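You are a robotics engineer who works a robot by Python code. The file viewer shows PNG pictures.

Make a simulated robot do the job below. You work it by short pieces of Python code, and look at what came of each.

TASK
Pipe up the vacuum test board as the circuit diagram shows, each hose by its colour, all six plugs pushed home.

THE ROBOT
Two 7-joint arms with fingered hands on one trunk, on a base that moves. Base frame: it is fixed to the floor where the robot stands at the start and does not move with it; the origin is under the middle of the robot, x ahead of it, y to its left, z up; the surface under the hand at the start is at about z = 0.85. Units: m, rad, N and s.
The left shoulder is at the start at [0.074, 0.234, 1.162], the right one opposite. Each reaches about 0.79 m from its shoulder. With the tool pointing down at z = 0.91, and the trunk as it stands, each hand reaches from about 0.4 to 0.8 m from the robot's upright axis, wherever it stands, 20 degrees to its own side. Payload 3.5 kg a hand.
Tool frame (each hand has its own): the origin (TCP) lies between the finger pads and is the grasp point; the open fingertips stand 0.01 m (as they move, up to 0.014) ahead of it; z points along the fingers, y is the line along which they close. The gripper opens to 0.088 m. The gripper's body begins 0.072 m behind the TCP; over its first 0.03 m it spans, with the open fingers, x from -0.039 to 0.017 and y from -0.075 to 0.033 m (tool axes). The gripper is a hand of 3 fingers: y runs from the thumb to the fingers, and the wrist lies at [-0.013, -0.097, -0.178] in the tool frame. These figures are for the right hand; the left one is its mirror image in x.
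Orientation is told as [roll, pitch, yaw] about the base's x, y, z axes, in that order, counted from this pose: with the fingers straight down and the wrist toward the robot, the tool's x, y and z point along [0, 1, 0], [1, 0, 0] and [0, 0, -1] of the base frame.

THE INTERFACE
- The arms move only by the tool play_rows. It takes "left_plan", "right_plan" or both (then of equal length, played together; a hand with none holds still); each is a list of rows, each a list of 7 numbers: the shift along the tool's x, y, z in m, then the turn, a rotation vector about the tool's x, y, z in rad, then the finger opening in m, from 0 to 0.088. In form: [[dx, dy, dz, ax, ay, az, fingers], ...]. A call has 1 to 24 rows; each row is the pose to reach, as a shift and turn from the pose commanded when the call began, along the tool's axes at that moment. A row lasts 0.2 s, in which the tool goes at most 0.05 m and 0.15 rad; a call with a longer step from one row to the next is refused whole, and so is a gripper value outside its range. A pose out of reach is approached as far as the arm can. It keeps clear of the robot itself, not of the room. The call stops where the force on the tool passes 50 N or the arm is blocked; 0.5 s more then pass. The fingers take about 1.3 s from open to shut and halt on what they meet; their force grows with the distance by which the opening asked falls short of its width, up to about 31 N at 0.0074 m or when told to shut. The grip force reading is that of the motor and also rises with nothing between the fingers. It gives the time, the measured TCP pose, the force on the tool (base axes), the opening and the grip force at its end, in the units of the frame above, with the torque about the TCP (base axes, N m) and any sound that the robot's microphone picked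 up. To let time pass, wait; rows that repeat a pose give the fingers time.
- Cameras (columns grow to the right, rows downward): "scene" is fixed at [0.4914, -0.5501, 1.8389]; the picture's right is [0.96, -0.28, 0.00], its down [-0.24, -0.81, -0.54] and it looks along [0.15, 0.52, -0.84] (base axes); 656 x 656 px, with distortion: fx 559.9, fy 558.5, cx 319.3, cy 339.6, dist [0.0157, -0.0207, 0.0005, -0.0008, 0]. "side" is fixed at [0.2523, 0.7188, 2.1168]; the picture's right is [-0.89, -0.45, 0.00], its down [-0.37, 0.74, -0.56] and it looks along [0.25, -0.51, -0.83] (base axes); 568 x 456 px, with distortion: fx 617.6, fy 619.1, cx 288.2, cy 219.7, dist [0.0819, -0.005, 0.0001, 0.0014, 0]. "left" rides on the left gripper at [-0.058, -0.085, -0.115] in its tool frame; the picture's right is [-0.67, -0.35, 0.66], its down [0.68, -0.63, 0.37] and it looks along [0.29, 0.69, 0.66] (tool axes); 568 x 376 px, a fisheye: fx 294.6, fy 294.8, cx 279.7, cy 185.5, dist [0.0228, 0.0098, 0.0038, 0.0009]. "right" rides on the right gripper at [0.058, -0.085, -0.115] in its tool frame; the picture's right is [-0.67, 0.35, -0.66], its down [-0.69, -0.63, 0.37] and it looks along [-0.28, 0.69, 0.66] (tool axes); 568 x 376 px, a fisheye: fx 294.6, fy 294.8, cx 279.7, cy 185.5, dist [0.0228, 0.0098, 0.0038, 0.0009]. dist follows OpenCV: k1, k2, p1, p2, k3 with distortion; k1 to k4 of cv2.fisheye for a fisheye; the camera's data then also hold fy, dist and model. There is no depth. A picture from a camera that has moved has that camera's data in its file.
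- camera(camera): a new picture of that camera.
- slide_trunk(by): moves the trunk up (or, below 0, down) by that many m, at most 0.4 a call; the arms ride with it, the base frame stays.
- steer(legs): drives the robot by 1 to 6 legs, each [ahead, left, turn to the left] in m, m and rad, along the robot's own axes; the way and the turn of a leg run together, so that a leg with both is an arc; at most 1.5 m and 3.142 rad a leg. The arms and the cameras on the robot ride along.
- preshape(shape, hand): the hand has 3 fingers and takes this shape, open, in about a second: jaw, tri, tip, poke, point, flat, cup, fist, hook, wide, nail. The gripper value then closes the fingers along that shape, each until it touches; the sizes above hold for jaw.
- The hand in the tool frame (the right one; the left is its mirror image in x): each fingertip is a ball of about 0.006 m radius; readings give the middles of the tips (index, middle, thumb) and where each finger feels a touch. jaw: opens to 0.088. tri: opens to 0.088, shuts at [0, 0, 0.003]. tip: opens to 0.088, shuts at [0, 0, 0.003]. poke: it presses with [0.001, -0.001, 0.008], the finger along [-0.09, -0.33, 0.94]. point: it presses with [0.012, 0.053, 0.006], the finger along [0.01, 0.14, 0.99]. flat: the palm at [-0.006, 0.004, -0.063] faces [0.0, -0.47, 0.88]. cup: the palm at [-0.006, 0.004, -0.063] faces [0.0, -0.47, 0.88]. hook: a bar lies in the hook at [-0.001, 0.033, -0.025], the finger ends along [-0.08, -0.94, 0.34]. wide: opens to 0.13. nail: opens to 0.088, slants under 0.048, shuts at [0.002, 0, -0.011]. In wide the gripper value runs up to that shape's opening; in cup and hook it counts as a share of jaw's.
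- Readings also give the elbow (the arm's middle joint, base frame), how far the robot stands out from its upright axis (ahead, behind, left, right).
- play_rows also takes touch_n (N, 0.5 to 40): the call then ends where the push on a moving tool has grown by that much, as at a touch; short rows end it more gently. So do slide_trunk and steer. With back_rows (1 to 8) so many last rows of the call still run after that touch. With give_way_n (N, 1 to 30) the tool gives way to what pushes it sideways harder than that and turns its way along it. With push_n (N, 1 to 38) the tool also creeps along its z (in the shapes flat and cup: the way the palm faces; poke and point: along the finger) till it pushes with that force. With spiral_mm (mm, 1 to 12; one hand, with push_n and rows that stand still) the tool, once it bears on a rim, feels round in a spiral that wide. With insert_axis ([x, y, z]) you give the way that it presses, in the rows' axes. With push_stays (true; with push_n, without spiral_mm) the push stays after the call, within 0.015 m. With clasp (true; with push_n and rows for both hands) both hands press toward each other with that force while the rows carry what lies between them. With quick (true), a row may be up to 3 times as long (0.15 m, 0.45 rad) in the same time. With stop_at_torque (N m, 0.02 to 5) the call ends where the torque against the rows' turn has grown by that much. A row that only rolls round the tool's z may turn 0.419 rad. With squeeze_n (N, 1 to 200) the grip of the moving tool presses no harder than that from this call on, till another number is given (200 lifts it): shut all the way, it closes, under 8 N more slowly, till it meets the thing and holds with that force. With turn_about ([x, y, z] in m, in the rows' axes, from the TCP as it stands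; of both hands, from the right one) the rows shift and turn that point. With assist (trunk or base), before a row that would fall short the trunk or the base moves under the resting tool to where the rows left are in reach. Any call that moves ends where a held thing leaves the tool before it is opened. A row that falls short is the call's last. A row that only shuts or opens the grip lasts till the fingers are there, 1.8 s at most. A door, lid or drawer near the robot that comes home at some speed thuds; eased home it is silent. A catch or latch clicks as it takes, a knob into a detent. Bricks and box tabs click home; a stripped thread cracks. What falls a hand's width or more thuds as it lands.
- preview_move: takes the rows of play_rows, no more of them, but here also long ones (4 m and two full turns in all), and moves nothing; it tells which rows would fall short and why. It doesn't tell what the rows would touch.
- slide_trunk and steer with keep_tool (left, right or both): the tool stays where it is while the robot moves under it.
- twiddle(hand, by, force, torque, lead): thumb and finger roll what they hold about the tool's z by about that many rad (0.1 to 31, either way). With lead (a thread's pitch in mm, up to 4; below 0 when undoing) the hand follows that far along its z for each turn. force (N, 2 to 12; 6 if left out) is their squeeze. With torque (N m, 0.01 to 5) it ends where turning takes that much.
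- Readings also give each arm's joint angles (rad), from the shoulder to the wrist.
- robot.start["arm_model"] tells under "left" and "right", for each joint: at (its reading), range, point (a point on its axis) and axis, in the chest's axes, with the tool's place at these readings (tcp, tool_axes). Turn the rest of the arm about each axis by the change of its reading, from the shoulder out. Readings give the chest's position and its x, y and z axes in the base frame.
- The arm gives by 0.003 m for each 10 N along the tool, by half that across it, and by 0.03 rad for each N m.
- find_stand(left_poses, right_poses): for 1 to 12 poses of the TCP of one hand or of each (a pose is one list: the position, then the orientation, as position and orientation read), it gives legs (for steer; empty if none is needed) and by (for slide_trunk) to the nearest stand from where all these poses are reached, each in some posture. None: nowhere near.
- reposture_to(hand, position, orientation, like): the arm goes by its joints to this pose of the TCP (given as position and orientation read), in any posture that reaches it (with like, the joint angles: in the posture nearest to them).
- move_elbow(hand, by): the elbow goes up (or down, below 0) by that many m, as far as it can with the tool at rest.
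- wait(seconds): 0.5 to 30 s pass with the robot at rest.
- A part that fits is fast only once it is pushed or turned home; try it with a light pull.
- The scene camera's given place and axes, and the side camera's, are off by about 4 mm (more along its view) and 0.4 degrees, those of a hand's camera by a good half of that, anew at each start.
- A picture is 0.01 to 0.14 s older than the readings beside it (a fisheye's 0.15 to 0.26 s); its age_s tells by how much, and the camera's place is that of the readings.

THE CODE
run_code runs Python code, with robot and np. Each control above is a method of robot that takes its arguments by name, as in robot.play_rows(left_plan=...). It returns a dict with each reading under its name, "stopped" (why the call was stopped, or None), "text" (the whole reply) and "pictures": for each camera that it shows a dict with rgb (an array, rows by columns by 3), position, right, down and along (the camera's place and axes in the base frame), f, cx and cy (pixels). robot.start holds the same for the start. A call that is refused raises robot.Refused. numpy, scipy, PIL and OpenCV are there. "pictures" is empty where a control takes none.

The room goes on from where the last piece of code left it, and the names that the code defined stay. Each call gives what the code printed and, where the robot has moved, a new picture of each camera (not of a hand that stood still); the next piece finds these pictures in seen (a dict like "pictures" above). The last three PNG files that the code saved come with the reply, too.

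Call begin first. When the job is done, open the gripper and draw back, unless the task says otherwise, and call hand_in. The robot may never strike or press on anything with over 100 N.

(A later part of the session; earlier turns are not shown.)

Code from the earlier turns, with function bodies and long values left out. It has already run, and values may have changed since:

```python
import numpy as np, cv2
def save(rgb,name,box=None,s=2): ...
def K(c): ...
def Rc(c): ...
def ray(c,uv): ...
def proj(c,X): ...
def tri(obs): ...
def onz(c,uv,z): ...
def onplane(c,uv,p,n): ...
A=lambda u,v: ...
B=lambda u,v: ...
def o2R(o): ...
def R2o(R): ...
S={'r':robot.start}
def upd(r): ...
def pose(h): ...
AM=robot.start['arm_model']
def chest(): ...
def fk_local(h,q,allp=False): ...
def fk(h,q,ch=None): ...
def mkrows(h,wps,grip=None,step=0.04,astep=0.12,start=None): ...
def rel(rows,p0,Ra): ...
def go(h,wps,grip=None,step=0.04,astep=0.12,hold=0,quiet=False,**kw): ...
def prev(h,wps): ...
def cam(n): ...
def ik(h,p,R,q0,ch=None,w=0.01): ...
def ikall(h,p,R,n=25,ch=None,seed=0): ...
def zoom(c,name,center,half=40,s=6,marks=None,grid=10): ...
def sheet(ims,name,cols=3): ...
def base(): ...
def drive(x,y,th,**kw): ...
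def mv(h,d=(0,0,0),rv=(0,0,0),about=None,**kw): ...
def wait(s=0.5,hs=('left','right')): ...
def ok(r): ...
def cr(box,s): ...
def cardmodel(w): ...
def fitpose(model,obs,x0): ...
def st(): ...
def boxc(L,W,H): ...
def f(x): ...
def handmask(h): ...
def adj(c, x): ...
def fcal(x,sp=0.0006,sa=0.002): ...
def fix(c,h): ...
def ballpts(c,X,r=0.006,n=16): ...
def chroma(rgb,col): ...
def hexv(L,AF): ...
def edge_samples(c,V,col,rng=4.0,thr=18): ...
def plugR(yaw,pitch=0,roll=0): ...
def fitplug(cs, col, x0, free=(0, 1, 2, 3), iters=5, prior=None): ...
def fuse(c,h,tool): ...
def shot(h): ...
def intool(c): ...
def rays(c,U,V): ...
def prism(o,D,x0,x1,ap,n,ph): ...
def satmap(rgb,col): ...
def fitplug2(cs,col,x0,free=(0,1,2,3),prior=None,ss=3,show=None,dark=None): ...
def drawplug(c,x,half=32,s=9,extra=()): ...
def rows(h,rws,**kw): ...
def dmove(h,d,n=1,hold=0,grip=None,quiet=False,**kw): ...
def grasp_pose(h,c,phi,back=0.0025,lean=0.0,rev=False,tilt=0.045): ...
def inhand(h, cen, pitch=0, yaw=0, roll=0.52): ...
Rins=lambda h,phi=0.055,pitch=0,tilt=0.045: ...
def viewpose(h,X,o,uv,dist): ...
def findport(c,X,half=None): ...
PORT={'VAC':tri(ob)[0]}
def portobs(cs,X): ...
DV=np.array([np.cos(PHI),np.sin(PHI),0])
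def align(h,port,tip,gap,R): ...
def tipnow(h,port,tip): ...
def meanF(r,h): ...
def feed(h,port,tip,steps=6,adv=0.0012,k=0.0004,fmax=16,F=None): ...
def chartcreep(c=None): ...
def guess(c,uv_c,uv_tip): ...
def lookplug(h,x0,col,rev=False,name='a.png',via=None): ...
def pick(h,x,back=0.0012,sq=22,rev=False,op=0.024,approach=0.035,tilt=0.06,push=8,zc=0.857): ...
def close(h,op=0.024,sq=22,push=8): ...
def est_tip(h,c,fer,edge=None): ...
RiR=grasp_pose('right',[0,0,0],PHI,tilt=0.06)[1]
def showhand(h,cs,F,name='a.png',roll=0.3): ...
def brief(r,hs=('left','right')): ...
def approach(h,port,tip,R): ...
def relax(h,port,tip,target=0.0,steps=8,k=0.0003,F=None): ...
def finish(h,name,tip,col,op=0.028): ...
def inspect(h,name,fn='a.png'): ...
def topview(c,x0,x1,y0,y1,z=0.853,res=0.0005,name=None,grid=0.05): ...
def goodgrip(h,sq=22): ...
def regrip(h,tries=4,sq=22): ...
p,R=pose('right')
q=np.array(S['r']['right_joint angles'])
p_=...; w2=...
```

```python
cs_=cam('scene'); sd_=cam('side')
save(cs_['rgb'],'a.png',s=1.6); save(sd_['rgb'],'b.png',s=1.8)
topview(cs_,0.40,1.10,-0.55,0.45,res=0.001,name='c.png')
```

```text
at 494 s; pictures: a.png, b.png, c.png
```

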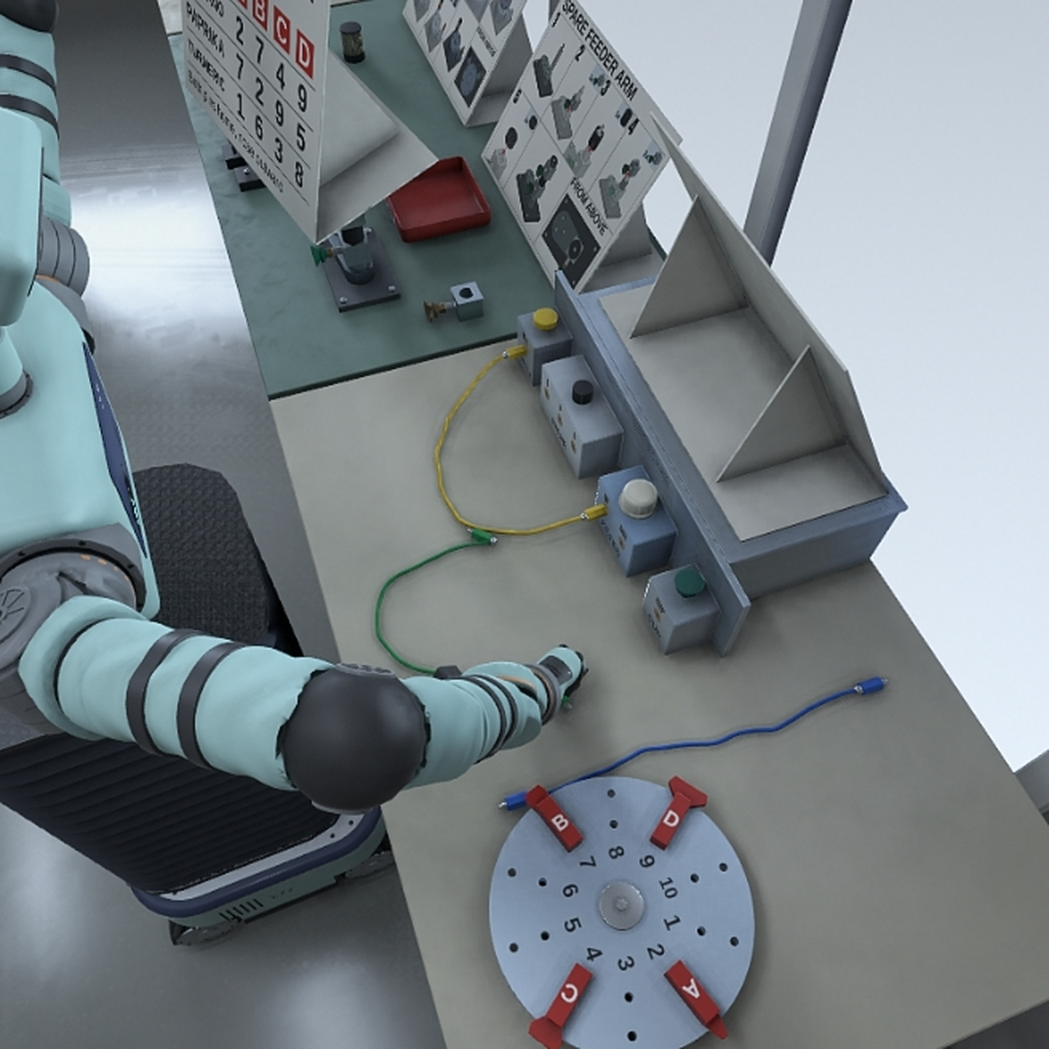

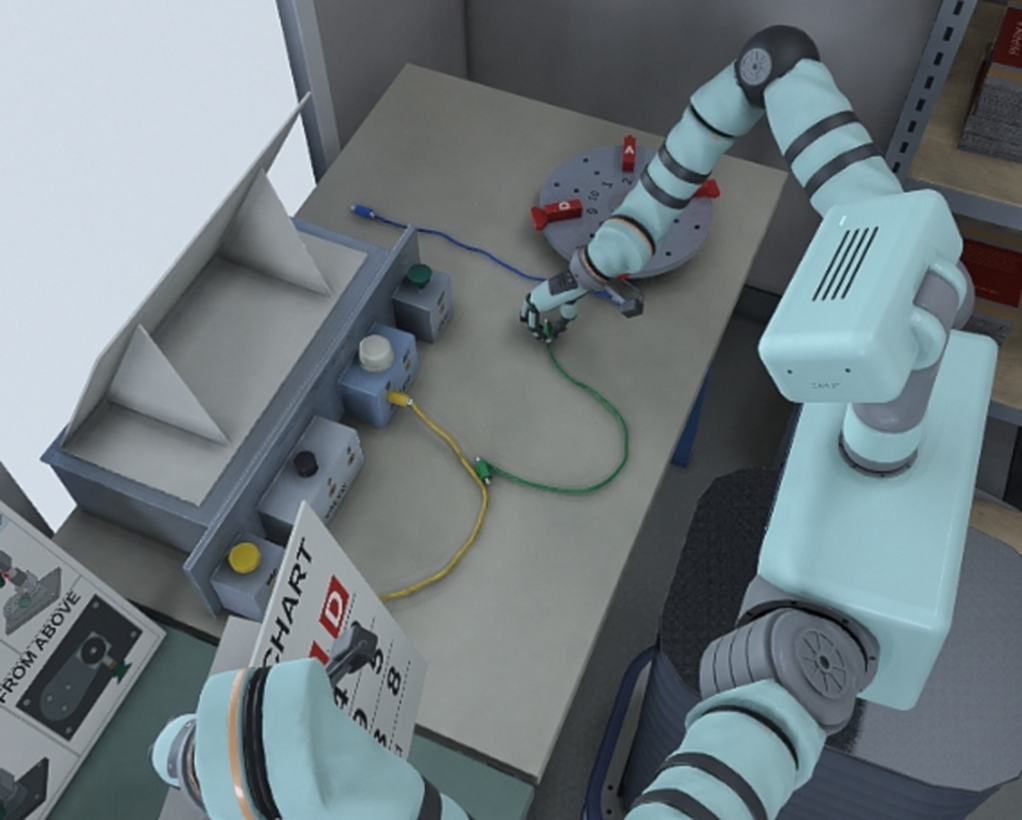

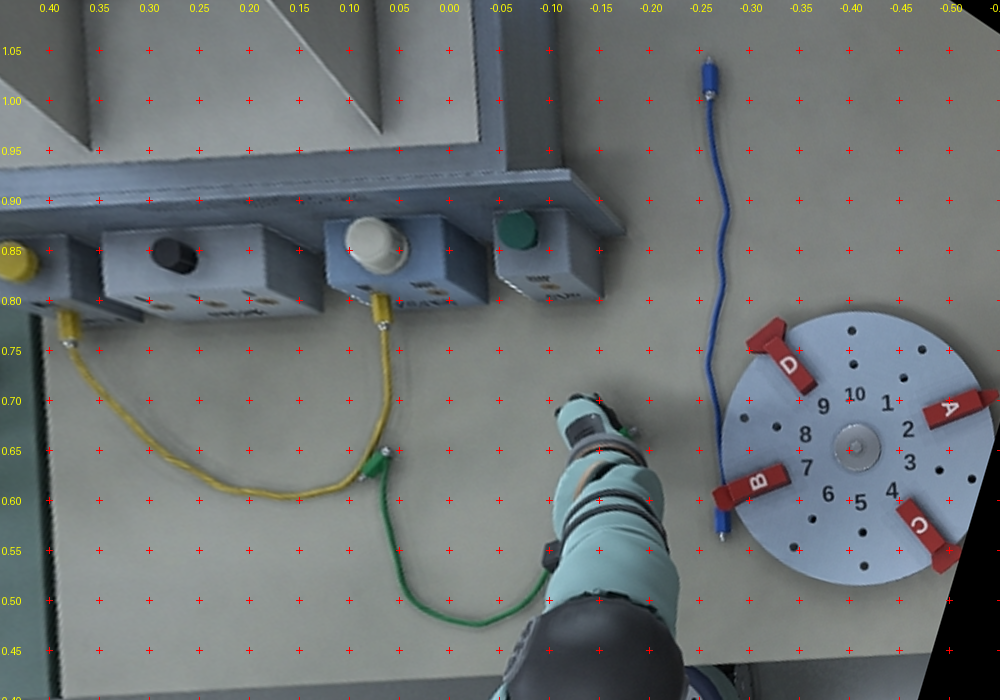

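```python
r=dmove('right',[0,0,-0.006],n=3,touch_n=3)
r=dmove('right',[0,0,0],grip=0.03,hold=4)
r=ok(dmove('right',[0,0,0.05],n=4))
r=ok(mv('right',[-0.04,0,0.16],step=0.03))
st()
for like in ([1.5,1.3,-1.6,1.8,-0.8,0.9,1.6],):
    pass
sol=ikall('right',[0.62,-0.14,1.05],o2R([0,0,1.0]),n=40)
for m,q,e in sol[:25]: print(round(m,2),np.round(q,2),np.round(e,2))
zoom(cam('scene'),'a.png',proj(cs_,[0.635,0.075,0.857]),30,12)
zoom(cam('side'),'b.png',proj(sd_,[0.635,0.075,0.857]),30,12)
```

```text
right p [ 0.6554 -0.1651  0.8644] o [ 0.001 -0.059  0.549] F [-0.1, 0.2, -0.6] T [0.04, 0.0, 0.01] w 0.0052 gf 14.9 touch [[0.0038, 0.0069, 0.0062], [-0.0104, 0.0072, 0.0034], [-0.0014, -0.0061, 0.0023]]
right p [ 0.6553 -0.165   0.8643] o [-0.001 -0.059  0.549] F [0.8, -0.1, 0.2] T [0.02, 0.0, 0.02] w 0.0297 gf 0.0 touch None
right p [ 0.6563 -0.1645  0.915 ] o [-0.001 -0.059  0.549] F [0.7, 0.0, 0.3] T [-0.02, 0.0, 0.03] w 0.0297 gf 0.0 touch None
right p [ 0.617  -0.1655  1.0738] o [-0.001 -0.059  0.549] F [0.3, -0.5, 0.3] T [0.02, 0.02, 0.01] w 0.0297 gf 0.0 touch None
base [0.1741 0.0887 0.104 ] chest [0.1812, 0.0873, 1.1742] out [0.467, 0.248, 0.567, 0.475] rightmost y -0.386
  left [0.52   0.6129 1.348 ] [-0.003  0.166  0.163] elb [0.2572, 0.5944, 1.331] q [2.251, 1.709, -1.328, 1.264, 2.656, -2.44, 1.082]
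  right [ 0.617  -0.1655  1.0738] [-0.001 -0.059  0.549] elb [0.3126, -0.3118, 1.4176] q [0.019, 2.573, -0.154, 2.234, -0.307, 0.206, 2.501]
0.4 [ 0.55  1.05  0.07  2.11  2.12 -1.95  0.51] [ 0.41 -0.38  1.06]
0.4 [ 0.57  0.93  0.13  2.11  2.16 -2.13  0.59] [ 0.41 -0.36  1.03]
0.4 [ 0.57  0.92  0.13  2.11  2.16 -2.14  0.6 ] [ 0.42 -0.36  1.03]
0.4 [ 0.6   1.43 -0.21  2.11  2.11 -1.42  0.27] [ 0.38 -0.42  1.15]
0.4 [ 0.66  1.53 -0.33  2.12  2.12 -1.28  0.21] [ 0.37 -0.42  1.18]
0.37 [ 1.18  1.73 -1.01  2.14  2.18 -0.98  0.02] [ 0.36 -0.42  1.25]
0.36 [ 1.41  1.75 -1.27  2.15 -1.44  0.92  2.64] [ 0.36 -0.42  1.26]
0.36 [ 1.48  1.76 -1.35  2.15 -1.43  0.91  2.64] [ 0.36 -0.41  1.27]
0.36 [ 1.59  1.76 -1.48  2.15  2.2  -0.89 -0.04] [ 0.36 -0.41  1.27]
0.36 [ 1.7   1.76 -1.6   2.15 -1.39  0.87  2.63] [ 0.36 -0.41  1.28]
0.36 [ 1.26  1.74 -1.1   2.15 -1.46  0.96  2.64] [ 0.36 -0.42  1.26]
0.36 [ 1.19  1.73 -1.01  2.14 -1.48  0.98  2.65] [ 0.36 -0.42  1.25]
0.24 [ 2.19 -0.16  2.15  2.14 -0.48 -2.3  -1.51] [0.49 0.04 1.28]
0.04 [-0.37  2.35  0.29  2.04  2.83 -0.55 -0.67] [ 0.36 -0.35  1.36]
0.03 [-0.29  2.54  0.1   2.04 -0.08  0.51  1.77] [ 0.36 -0.31  1.4 ]
0.03 [2.51 0.15 2.54 2.13 1.11 1.62 0.25] [ 0.46 -0.02  1.39]
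0.03 [2.51 0.15 2.54 2.13 1.11 1.62 0.25] [ 0.46 -0.02  1.39]
0.03 [2.51 0.15 2.54 2.13 1.11 1.62 0.25] [ 0.46 -0.02  1.39]
0.03 [2.51 0.15 2.54 2.13 1.11 1.62 0.25] [ 0.46 -0.02  1.39]
0.03 [ 1.97 -0.27  1.9   2.15  0.08 -2.83 -1.  ] [0.5  0.05 1.22]
0.03 [-0.29  2.54  0.1   2.04 -0.08  0.51  1.76] [ 0.36 -0.31  1.4 ]
0.03 [ 1.97 -0.27  1.9   2.15  0.69  2.83 -0.39] [0.5  0.05 1.22]
at 499 s; pictures: scene, right, side, a.png, b.png
```

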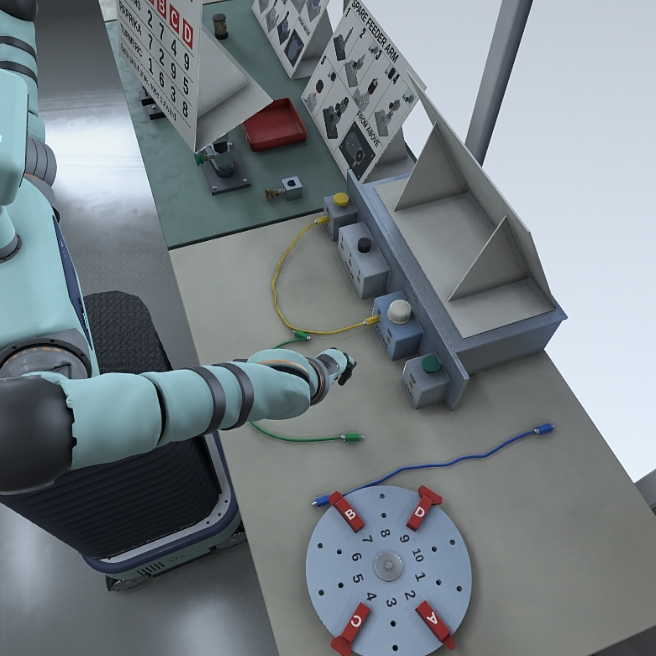

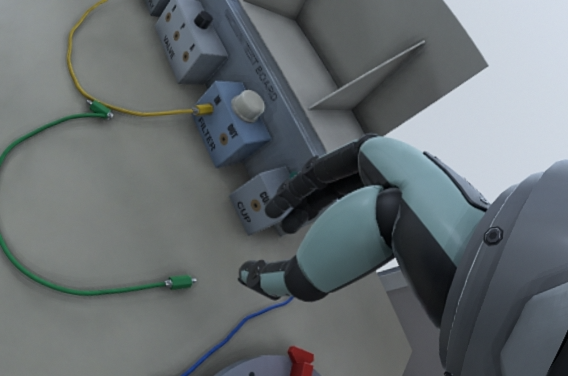

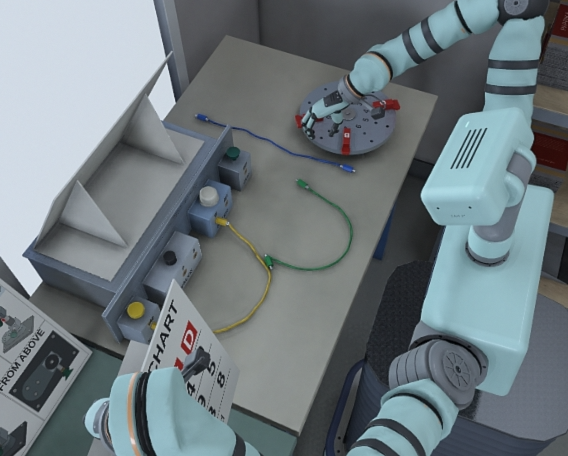

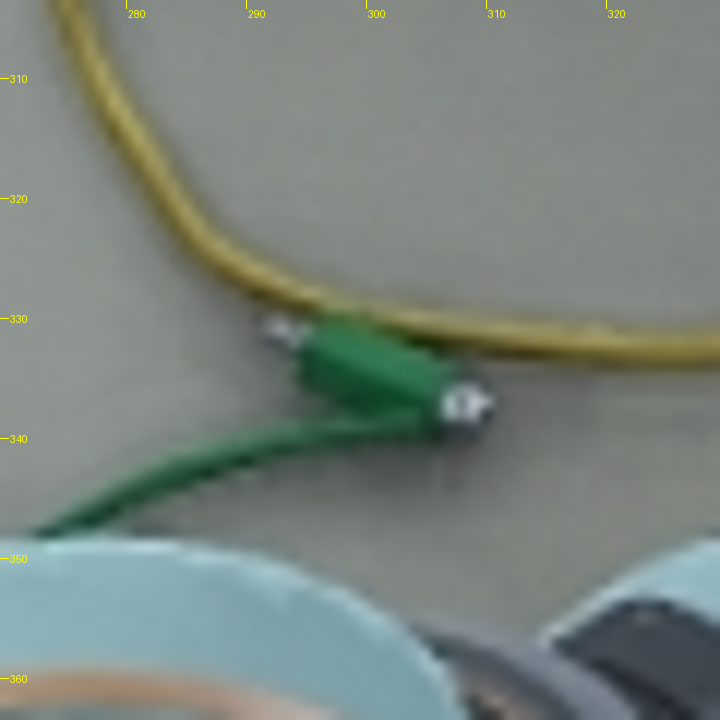

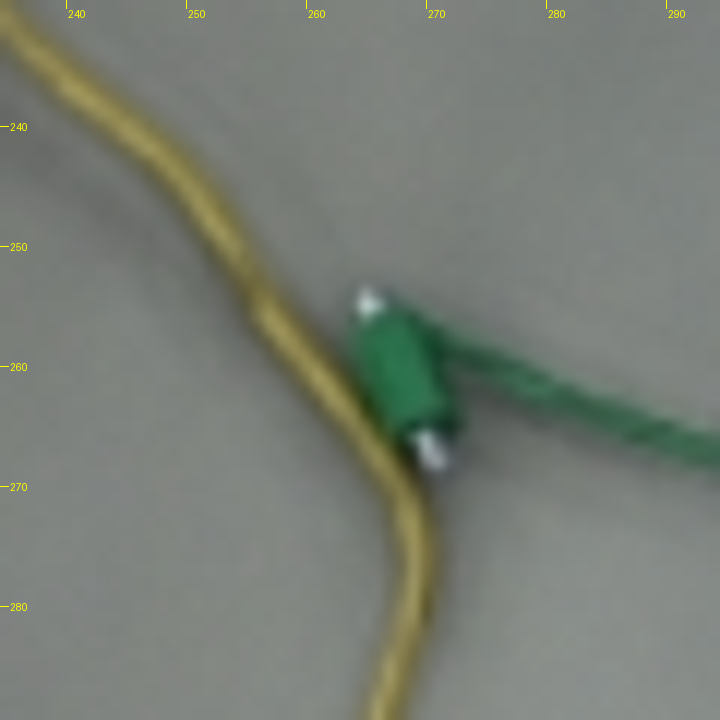

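```python
print(AM['right']['range']); print(R2o(RiR))
tip0=np.array([-0.0265,-0.001,0.003])
pre=PORT['CUP']-0.02*DV-RiR@tip0; print(pre)
for nm,(p,R) in {'pick':([0.655,-0.165,0.862],o2R([0,-0.06,0.55])),'cup':(pre,RiR)}.items():
    print(nm)
    sol=ikall('right',p,R,n=40)
    for m,q,e in sol[:14]: print(round(m,2),np.round(q,2),np.round(e,2))
```

```text
[[-1.15192, 2.96706], [-0.40143, 2.56563], [-2.56563, 2.56563], [0.03491, 2.51327], [-2.86234, 2.86234], [-2.86234, 2.86234], [-3.00197, 3.00197]]
[ 0.     -0.06    1.6288]
[ 0.753  -0.1197  0.899 ]
pick
0.5 [ 0.18  0.77 -0.04  2.02  1.27 -1.43  0.37] [ 0.32 -0.35  0.96]
0.5 [ 0.19  0.5   0.14  2.02  1.26 -1.7   0.27] [ 0.32 -0.29  0.91]
0.5 [ 0.19  0.92 -0.15  2.02  1.26 -1.28  0.42] [ 0.32 -0.37  0.99]
0.49 [ 0.22  1.04 -0.26  2.02  1.25 -1.15  0.47] [ 0.33 -0.39  1.02]
0.49 [ 0.33  1.25 -0.49  2.03  1.2  -0.93  0.58] [ 0.35 -0.41  1.07]
0.47 [ 0.58  1.42 -0.86  2.04  1.1  -0.7   0.73] [ 0.38 -0.42  1.13]
0.47 [ 0.63  1.44 -0.93  2.04  1.07 -0.67  0.76] [ 0.38 -0.42  1.14]
0.47 [ 0.67  1.46 -0.97  2.04  1.06 -0.65  0.78] [ 0.38 -0.42  1.14]
0.46 [ 1.11  1.52 -1.54  2.05  0.82 -0.48  1.05] [ 0.41 -0.41  1.19]
0.38 [ 0.76  1.48 -1.1   2.05 -2.44  0.61 -2.62] [ 0.39 -0.42  1.16]
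0.37 [ 0.94  1.51 -1.33  2.05 -2.49  0.53 -2.47] [ 0.4  -0.41  1.18]
0.32 [ 0.68  1.46 -0.99  2.04 -2.42  0.65 -2.69] [ 0.38 -0.42  1.15]
0.31 [ 0.68  1.46 -0.99  2.04 -2.42  0.65 -2.69] [ 0.38 -0.42  1.15]
0.31 [ 0.67  1.46 -0.99  2.04 -2.42  0.65 -2.69] [ 0.38 -0.42  1.14]
cup
1.08 [ 1.26  1.05 -1.33  1.11 -1.17  1.33  1.29] [ 0.51 -0.31  1.15]
0.86 [ 1.45  1.05 -1.7   1.11 -0.83  1.21  1.19] [ 0.52 -0.3   1.18]
0.86 [ 1.45  1.05 -1.7   1.11 -0.83  1.21  1.19] [ 0.52 -0.3   1.18]
0.77 [ 0.87  0.66 -0.19  1.09  2.09 -2.03 -0.63] [ 0.49 -0.27  1.03]
0.75 [ 0.87  0.69 -0.25  1.1   2.12 -1.98 -0.65] [ 0.49 -0.27  1.03]
0.68 [ 1.54  1.04 -1.88  1.11 -0.66  1.17  1.12] [ 0.52 -0.29  1.2 ]
0.67 [ 1.55  1.04 -1.9   1.11 -0.65  1.17  1.11] [ 0.52 -0.29  1.2 ]
0.64 [ 0.86  0.54  0.02  1.09  1.99 -2.22 -0.55] [ 0.49 -0.24  1.01]
0.38 [ 1.68  0.98 -2.19  1.11 -0.36  1.14  0.97] [ 0.53 -0.27  1.22]
0.35 [ 1.69  0.08  2.21  1.11 -0.43 -2.2  -1.64] [ 0.55 -0.06  1.16]
0.24 [ 0.9   0.31  0.41  1.1   1.84 -2.62 -0.41] [ 0.5  -0.18  1.  ]
0.21 [ 1.45 -0.02  1.7   1.11  0.39 -2.65 -1.14] [ 0.54 -0.06  1.1 ]
0.03 [0.9  0.31 0.41 1.1  2.83 2.62 0.58] [ 0.5  -0.18  1.  ]
0.03 [ 1.81  0.86 -2.54  1.1  -2.49 -1.17 -1.75] [ 0.54 -0.24  1.24]
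at 499 s; pictures: none, as the robot has not moved
```

```python
r=upd(robot.reposture_to(hand='right',position=[0.63,-0.15,1.05],orientation=[0,0,0.7],like=[0.9,1.5,-1.0,2.1,1.5,-0.9,0.5])); print(r['stopped']); st()
Rg=o2R([0,-0.06,0.55])
prev('right',[([0.655,-0.165,0.92],Rg),([0.655,-0.165,0.862],Rg),([0.655,-0.165,0.92],Rg),([0.70,-0.14,0.92],o2R([0,-0.06,1.1])),(pre+[0,0,0.02],RiR),(pre,RiR),(pre+0.03*DV,RiR)])
chartcreep()
```

```text
None
base [0.1741 0.0887 0.104 ] chest [0.1794, 0.0872, 1.1757] out [0.481, 0.248, 0.567, 0.597] rightmost y -0.508
  left [0.5201 0.6124 1.3481] [-0.003  0.166  0.163] elb [0.2545, 0.5912, 1.3302] q [2.244, 1.712, -1.326, 1.271, 2.653, -2.433, 1.079]
  right [ 0.6307 -0.1494  1.0483] [0.001 0.002 0.698] elb [0.3558, -0.4222, 1.2494] q [1.03, 1.745, -0.834, 2.208, 1.906, -0.993, 0.496]
every row is in reach
right fingertips at the last pose, as now bent (base frame): [[0.776, -0.097, 0.898], [0.79, -0.097, 0.899], [0.784, -0.14, 0.897]]
chart shift px [(2, 0), (1, -1), (0, -3), (-1, -4), (-2, 1)] [[-0.006, 0.0028, 0.0015], [0.0094, 0.0016, 0.0026], [0.0004, -0.0057, 0.0018]] [0.5201, 0.6124, 1.3481]
at 502 s; pictures: scene, right, side
```

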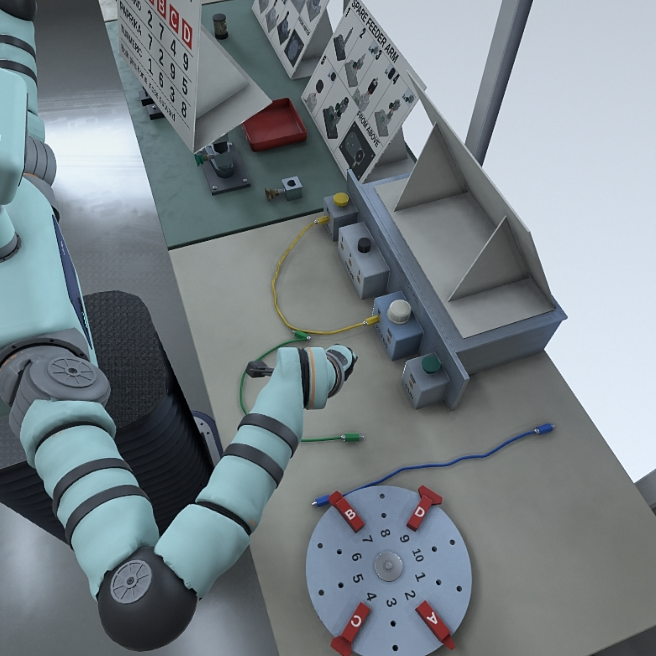

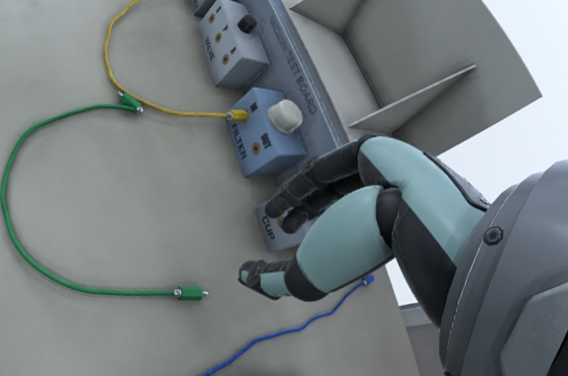

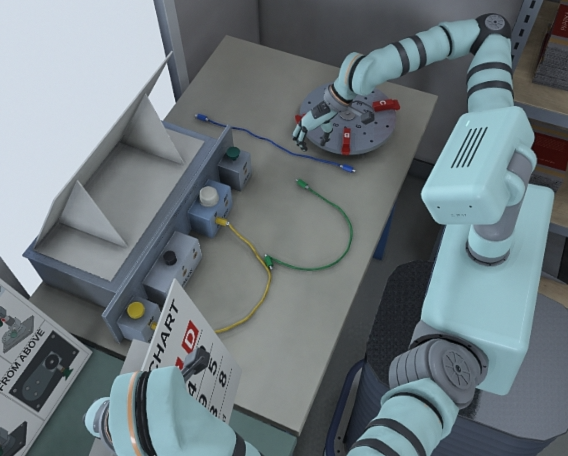

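```python
c=shot('right'); x0=guess(c,(190,293),(208,293.5)); print(x0)
x,c=lookplug('right',x0,'g'); st()
```

```text
[ 0.6659 -0.1728  0.857  -0.2749]
err [-0.0001 -0.0007  0.0014] [-0.002  -0.0011  0.0021] [0.784, 1.333, -0.829, 1.651, 2.276, -1.082, -0.675] [0.4166, -0.402, 1.1294]
plug [ 0.6657 -0.172   0.857  -0.2644] 0.039
base [0.1741 0.0887 0.104 ] chest [0.1806, 0.0871, 1.1766] out [0.515, 0.248, 0.567, 0.571] rightmost y -0.482
  left [0.5203 0.6123 1.3481] [-0.003  0.166  0.163] elb [0.2536, 0.5924, 1.3344] q [2.246, 1.712, -1.326, 1.272, 2.653, -2.435, 1.08]
  right [ 0.6854 -0.1686  0.9024] [ 0.001 -0.043  1.298] elb [0.4166, -0.402, 1.1294] q [0.784, 1.333, -0.829, 1.651, 2.276, -1.082, -0.675]
at 504 s; pictures: scene, right, side, a.png
```

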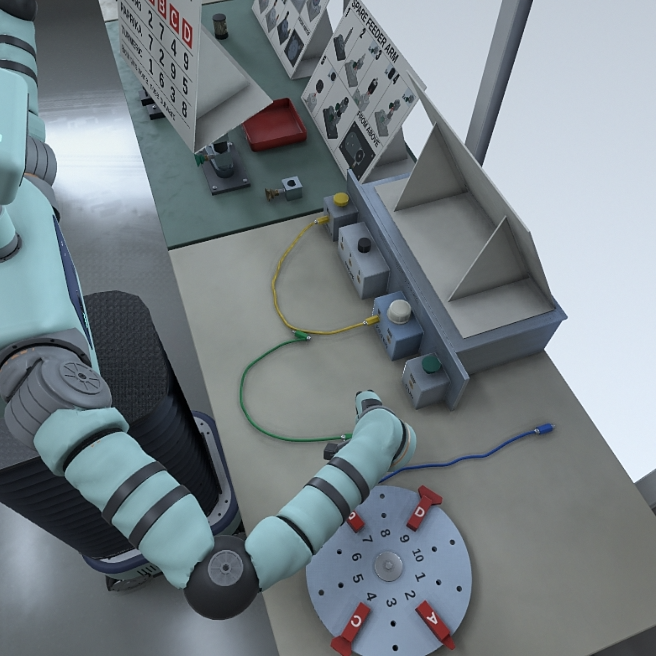

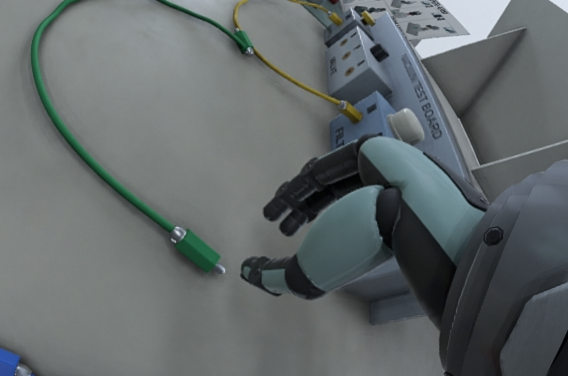

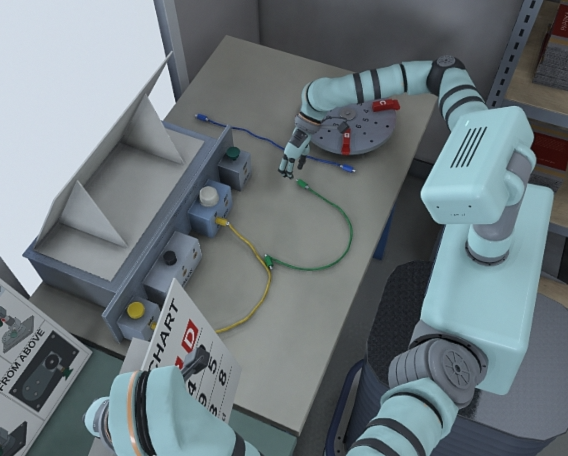

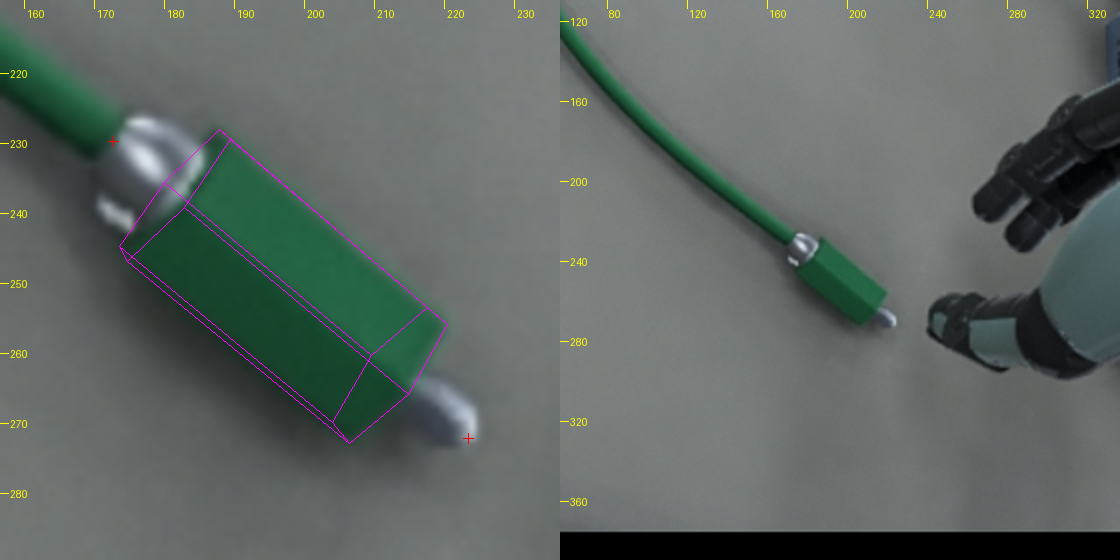

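```python
r=pick('right',x); print('good',goodgrip('right'))
if r is not None:
    g=regrip('right'); print('good',g)
    if g:
        r=ok(dmove('right',[0,0,0.02],n=4)); c1=shot('right')
        zoom(c1,'a.png',(265,240),45,8); st()
```

```text
pre err [ 0.0011 -0.0001  0.0003]
touch z [ 0.6628 -0.172   0.8609] True [None, None, [0.0031, -0.0209, 0.0098]]
pressed [-0.5, -0.8, 7.9] [None, None, [0.0028, -0.0209, 0.0098]]
right p [ 0.663  -0.1715  0.861 ] o [-0.004 -0.061  1.307] F [-0.4, -0.4, 6.4] T [-0.02, 0.03, 0.0] w 0.009 gf 12.2 touch [[0.0051, 0.0041, 0.0042], [-0.0092, 0.0052, 0.0042], [-0.0001, -0.0117, 0.0037]]
[[0.0052, 0.0072, 0.0045], [-0.0088, 0.0077, 0.0028], [-0.0001, -0.0146, 0.003]]
good False
right p [ 0.6625 -0.1719  0.8615] o [-0.004 -0.061  1.307] F [-0.5, -0.1, 10.5] T [0.0, 0.03, 0.01] w 0.0071 gf 16.6 touch [[0.0036, 0.0041, 0.0052], [-0.0099, 0.0042, 0.0057], [-0.0008, -0.0122, 0.0039]]
pressed [0.4, 1.3, 6.8] [None, None, [0.0027, -0.0209, 0.0109]]
right p [ 0.66   -0.1736  0.8605] o [ 0.001 -0.051  1.306] F [-1.9, -0.3, 7.5] T [0.01, 0.0, 0.05] w 0.0101 gf 21.8 touch [[0.0061, 0.0062, 0.0033], [-0.0096, 0.0075, 0.004], [-0.0016, -0.0084, 0.0013]]
[[0.0059, 0.0088, 0.003], [-0.0092, 0.0101, 0.003], [-0.002, -0.0118, 0.0004]]
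good True
right p [ 0.6617 -0.1736  0.8761] o [-0.001 -0.048  1.307] F [0.6, 0.0, -0.6] T [0.02, 0.04, 0.03] w 0.0092 gf 21.9 touch [[0.0092, 0.0041, 0.003], [-0.0101, 0.0064, 0.005], [0.0016, -0.0101, 0.0008]]
base [0.1741 0.0887 0.104 ] chest [0.1809, 0.0872, 1.1774] out [0.489, 0.248, 0.567, 0.578] rightmost y -0.489
  left [0.5211 0.6117 1.3481] [-0.002  0.166  0.163] elb [0.2558, 0.5898, 1.3322] q [2.243, 1.714, -1.326, 1.274, 2.651, -2.429, 1.077]
  right [ 0.6617 -0.1736  0.8761] [-0.001 -0.048  1.307] elb [0.3984, -0.4049, 1.1268] q [0.684, 1.358, -0.822, 1.707, 2.251, -0.997, -0.747]
at 522 s; pictures: scene, right, side, a.png
```

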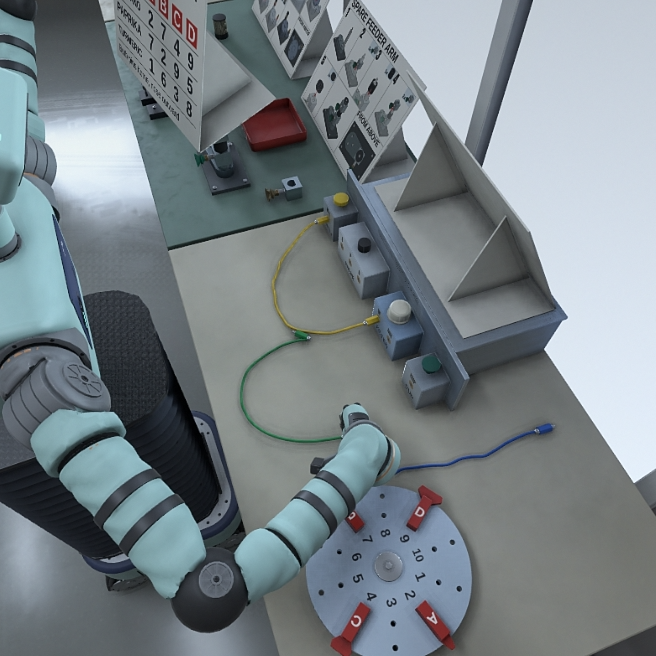

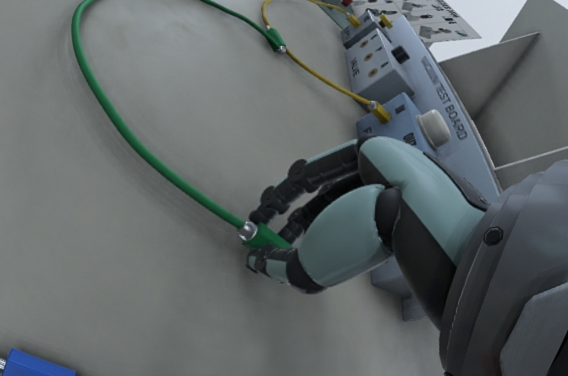

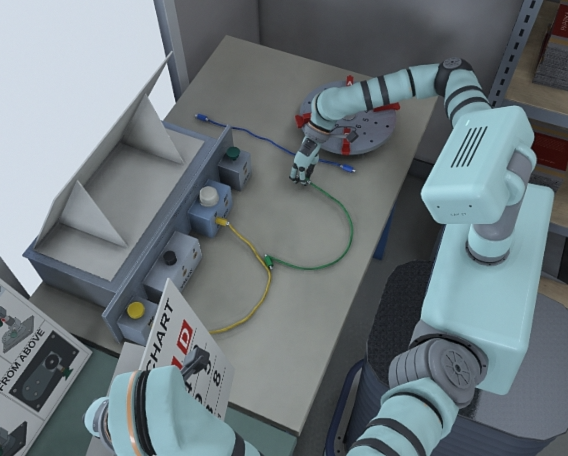

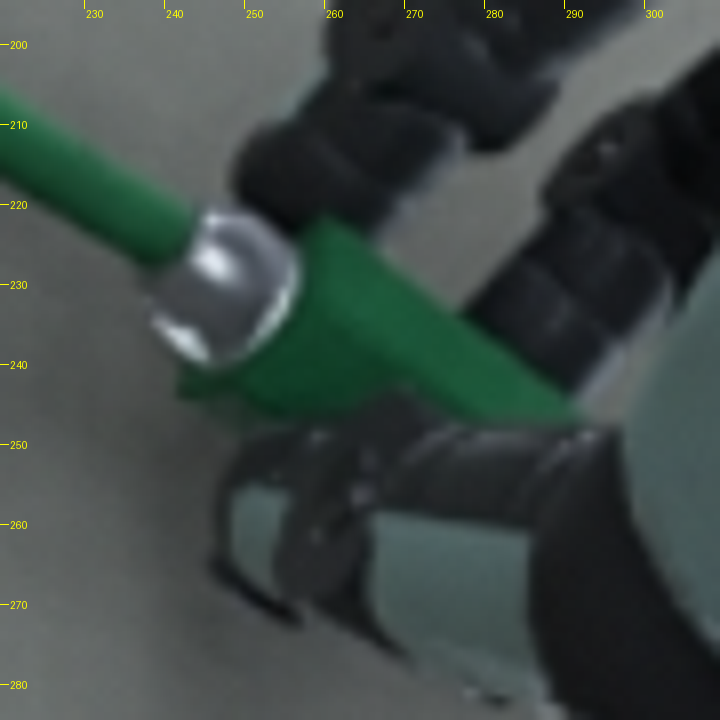

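```python
print(S['r']['right_fingertips'])
F=est_tip('right',c1,(247.5,230))
showhand('right',[c1],F)
```

```text
[[0.0095, 0.007, 0.0013], [-0.0088, 0.0094, 0.0025], [0.0014, -0.0131, 0.0021]]
ferrule in tool [ 0.0117 -0.0024  0.0047]
at 522 s; pictures: a.png
```

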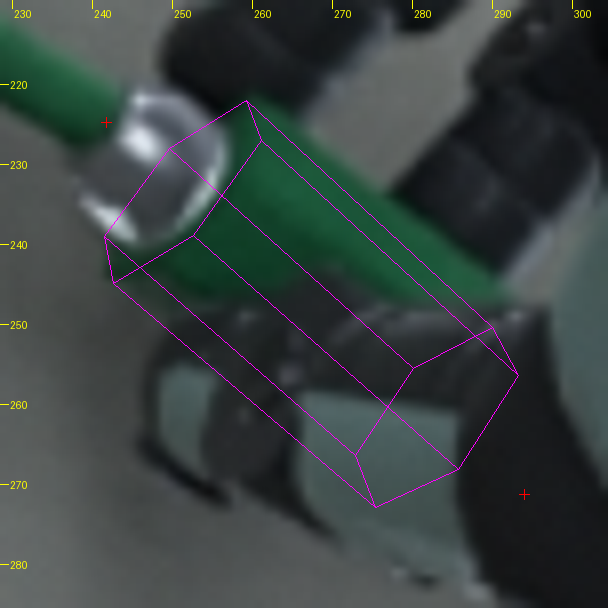

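```python
r=ok(go('right',([0.685,-0.14,0.872],o2R([0,-0.05,1.6])),step=0.012,astep=0.06))
r=dmove('right',[0,0,-0.014],n=10,touch_n=2.5)
r=dmove('right',[0,0,0],grip=0.028,hold=4)
r=ok(dmove('right',[0,0,0.04],n=4))
p,R=pose('right'); x0=np.array([p[0]+0.003,p[1],0.857,0.03])
x,c=lookplug('right',x0,'g')
```

```text
right p [ 0.6839 -0.1386  0.8728] o [ 0.002 -0.046  1.596] F [-0.6, -0.2, -0.3] T [-0.03, -0.01, 0.04] w 0.0091 gf 22.3 touch [[0.0073, 0.0047, 0.0028], [-0.0088, 0.0044, 0.0031], [0.0018, -0.0098, 0.0018]]
right p [ 0.6836 -0.1407  0.8613] o [ 0.002 -0.046  1.594] F [-0.6, 0.5, 0.3] T [0.01, 0.02, 0.01] w 0.0097 gf 22.4 touch [[0.0017, 0.0073, 0.0026], [-0.0084, 0.0029, 0.0018], [0.0026, -0.009, 0.0012]]
STOPPED: stopped in row 10 (right hand): the force on the tool changed by as much as was asked; the commanded pose now 
right p [ 0.6828 -0.139   0.8613] o [ 0.002 -0.046  1.594] F [-0.1, 0.0, -0.5] T [0.01, -0.01, 0.0] w 0.0301 gf 0.1 touch None
right p [ 0.682  -0.1389  0.9008] o [ 0.002 -0.046  1.594] F [-0.4, -0.3, -0.2] T [-0.03, -0.02, 0.02] w 0.0301 gf 0.1 touch None
err [0.002  0.0001 0.0006] [ 0.001  -0.0011  0.0022] [0.922, 1.129, -0.853, 1.44, 2.391, -1.391, -0.824] [0.4595, -0.3575, 1.1085]
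plug [ 0.6872 -0.1421  0.857  -0.0997] 0.052
at 531 s; pictures: scene, right, side, a.png
```

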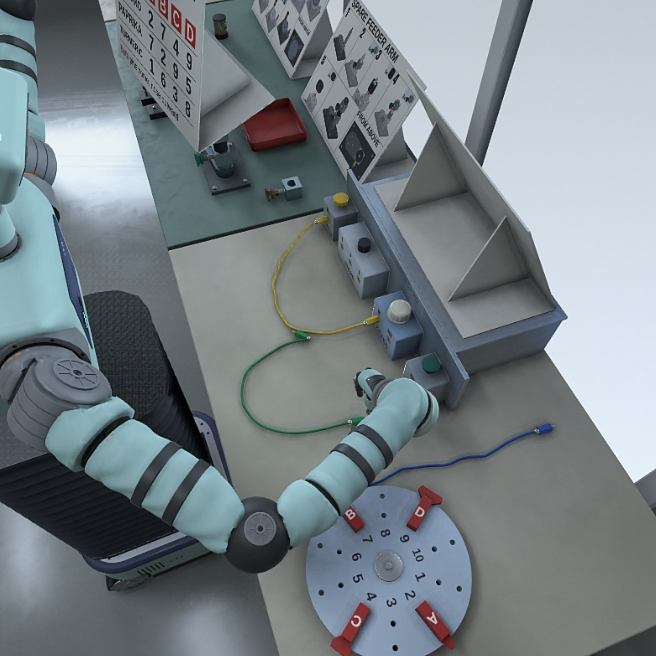

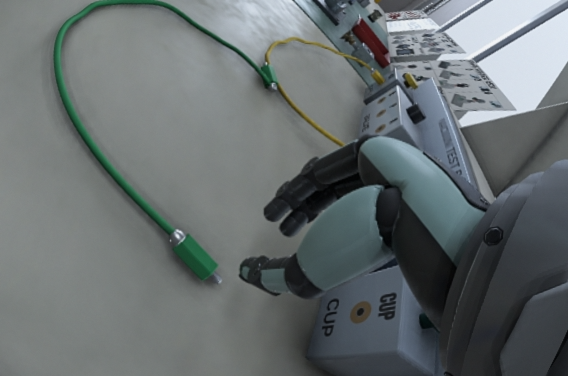

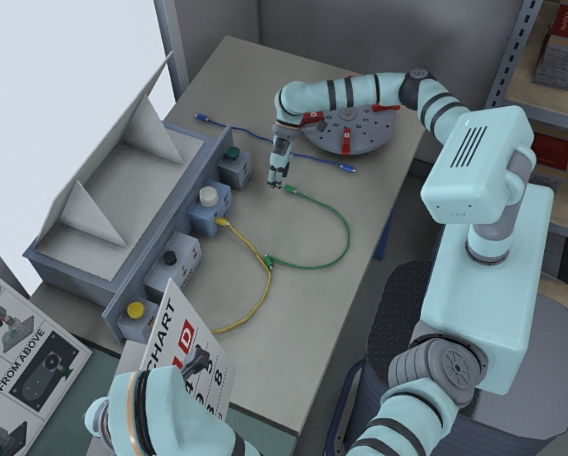

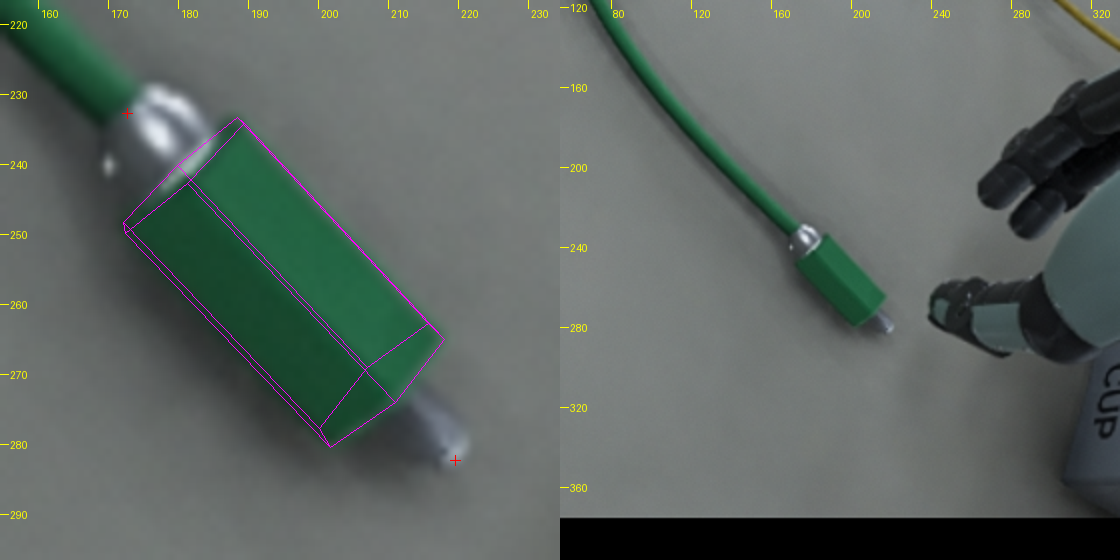

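```python
print(S['r']['right_fingertips'])
r=pick('right',x,back=0.0005,tilt=0.045); print('good',goodgrip('right'))
if r is not None:
    g=regrip('right'); print('good',g)
    if g:
        r=ok(dmove('right',[0,0,0.02],n=4)); c1=shot('right'); print(r['right_fingertips'])
        F=est_tip('right',c1,(251,227)); showhand('right',[c1],F); st()
```

```text
[[0.0048, 0.0179, 0.0033], [-0.0096, 0.0193, 0.0027], [-0.0004, -0.0203, 0.0035]]
pre err [0.0011 0.0013 0.0007]
touch z [ 0.6841 -0.1427  0.8613] True [None, None, [0.0035, -0.022, 0.0097]]
pressed [-1.3, -0.5, 7.8] [None, None, [0.0029, -0.0224, 0.0102]]
right p [ 0.6854 -0.1411  0.8607] o [-0.001 -0.039  1.471] F [0.0, 0.1, 6.6] T [-0.03, 0.01, 0.02] w 0.0123 gf 7.8 touch [[0.0048, 0.0061, 0.0053], [-0.0095, 0.0054, 0.0043], [0.0014, -0.0118, 0.0044]]
[[0.0049, 0.0097, 0.0027], [-0.0088, 0.0097, 0.0036], [0.0, -0.0132, 0.0022]]
good False
right p [ 0.6855 -0.1412  0.8606] o [-0.001 -0.041  1.471] F [0.8, -0.6, 10.3] T [-0.04, 0.0, 0.03] w 0.0107 gf 18.6 touch [[0.0058, 0.006, 0.0033], [-0.0096, 0.0063, 0.0038], [0.0008, -0.01, 0.0019]]
pressed [-1.3, 0.8, 9.6] [None, None, [0.0044, -0.0218, 0.01]]
right p [ 0.6832 -0.1426  0.8609] o [ 0.001 -0.027  1.469] F [0.1, -0.9, 8.1] T [-0.05, -0.03, -0.05] w 0.0057 gf 22.0 touch [[0.0102, 0.0026, 0.0043], [-0.0096, 0.0041, 0.005], [0.0, -0.0116, 0.0041]]
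[[0.0101, 0.0061, 0.0014], [-0.0098, 0.0078, 0.0035], [-0.0011, -0.0154, 0.003]]
pressed [0.1, 1.4, 1.9] [None, None, [0.0036, -0.0204, 0.0092]]
right p [ 0.6845 -0.1451  0.8603] o [ 0.002 -0.055  1.469] F [1.1, 0.3, 10.0] T [-0.04, 0.04, -0.02] w 0.0087 gf 21.6 touch [[0.0087, 0.0047, 0.0025], [-0.0088, 0.0079, 0.0049], [0.0014, -0.0081, 0.0018]]
[[0.0084, 0.0076, 0.0033], [-0.0089, 0.011, 0.0033], [0.0004, -0.0115, 0.0009]]
pressed [-1.1, 1.1, 4.8] [None, None, [0.0031, -0.0218, 0.0104]]
right p [ 0.684  -0.146   0.8607] o [-0.001 -0.025  1.469] F [0.4, -2.6, 6.6] T [-0.05, 0.03, -0.03] w 0.0068 gf 22.1 touch [[0.0056, 0.0043, 0.0033], [-0.0088, 0.0048, 0.0041], [0.0002, -0.0122, 0.0031]]
[[0.0047, 0.0067, 0.0033], [-0.0092, 0.0085, 0.0036], [-0.0004, -0.0149, 0.0032]]
good True
right p [ 0.684  -0.1455  0.8756] o [ 0.002 -0.025  1.473] F [-0.8, -0.3, 0.3] T [0.03, -0.02, 0.03] w 0.0 gf 11.6 touch None
STOPPED: stopped in row 4 (right hand): the held thing left the tool; the commanded pose is now the measured one
Traceback (most recent call last):
  File "code105", line 6, in <module>
    r=ok(dmove('right',[0,0,0.02],n=4)); c1=shot('right'); print(r['right_fingertips'])
  File "code19", line 3, in ok
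    assert not r['stopped'], r['stopped']
           ^^^^^^^^^^^^^^^^
AssertionError: stopped in row 4 (right hand): the held thing left the tool; the commanded pose is now the measured one
at 560 s; pictures: scene, right, side
```

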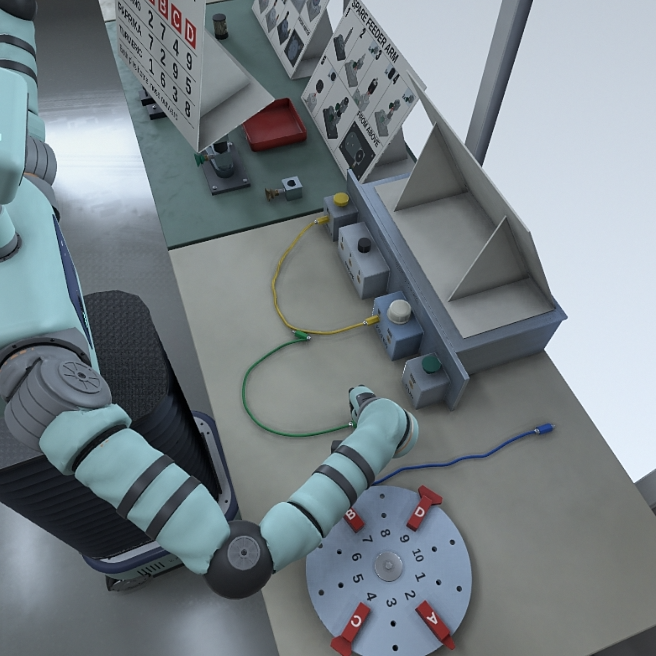

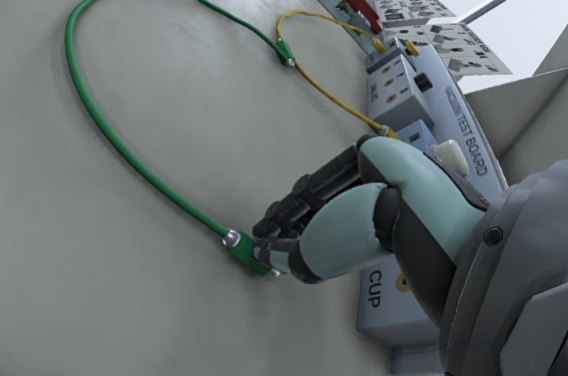

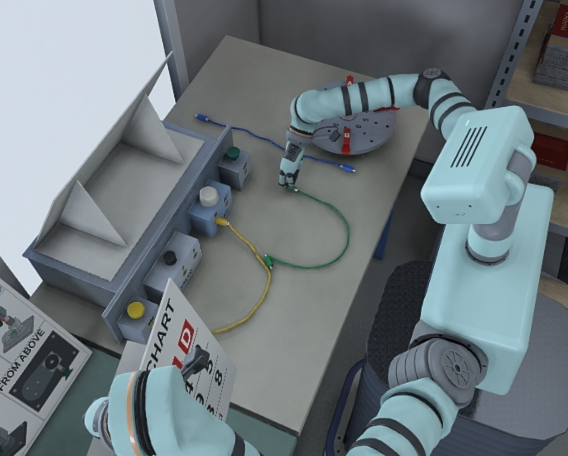

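```python
r=dmove('right',[0,0,0.02],n=3,grip=0.026,hold=3)
x,c=lookplug('right',[0.687,-0.144,0.857,-0.1],'g')
r=pick('right',x,back=0.001,tilt=-0.05); print('good',goodgrip('right'))
r=wait(0.6,('right',)); print(r['right_fingertips'],r['right_grip_force'])
c1=shot('right'); F=est_tip('right',c1,(251,227)); showhand('right',[c1],F,name='b.png')
```

```text
right p [ 0.6838 -0.1451  0.895 ] o [ 0.002 -0.025  1.473] F [0.5, 0.3, 0.1] T [0.03, -0.02, -0.02] w 0.0243 gf 0.1 touch None
err [-0.0005  0.0001 -0.0023] [-0.001   0.0001 -0.0018] [0.867, 1.166, -0.815, 1.504, 2.304, -1.283, -0.73] [0.4474, -0.3698, 1.1073]
plug [ 0.6864 -0.1486  0.857  -0.0477] 0.051
pre err [-0.0005 -0.0011 -0.0005]
touch z [ 0.6838 -0.1491  0.8616] True [[0.0081, 0.0176, 0.0092], None, None]
pressed [-1.9, -0.1, 5.8] [[0.0077, 0.0182, 0.0101], [-0.0056, 0.0159, 0.0099], None]
right p [ 0.6832 -0.1484  0.8597] o [-0.001  0.054  1.526] F [-0.3, 0.7, 7.6] T [-0.02, 0.03, 0.04] w 0.0095 gf 22.3 touch [[0.0042, 0.0068, 0.0023], [-0.0103, 0.0058, 0.002], [-0.0004, -0.0078, 0.0037]]
[[0.0036, 0.0102, 0.0026], [-0.0101, 0.0102, 0.0011], [-0.0001, -0.0107, 0.0014]]
good True
right meanF [-1.03, 0.72, 7.65] T [-0.01, 0.01, 0.05] w 0.0095 touch [[0.0048, 0.0075, 0.0029], [-0.0098, 0.0067, 0.0015], [0.0006, -0.0083, 0.0029]]
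[[0.0036, 0.0102, 0.0026], [-0.0101, 0.0102, 0.0011], [-0.0001, -0.0107, 0.0014]] 21.6
ferrule in tool [ 0.0114 -0.0004  0.0033]
at 571 s; pictures: scene, right, side, a.png, b.png
```

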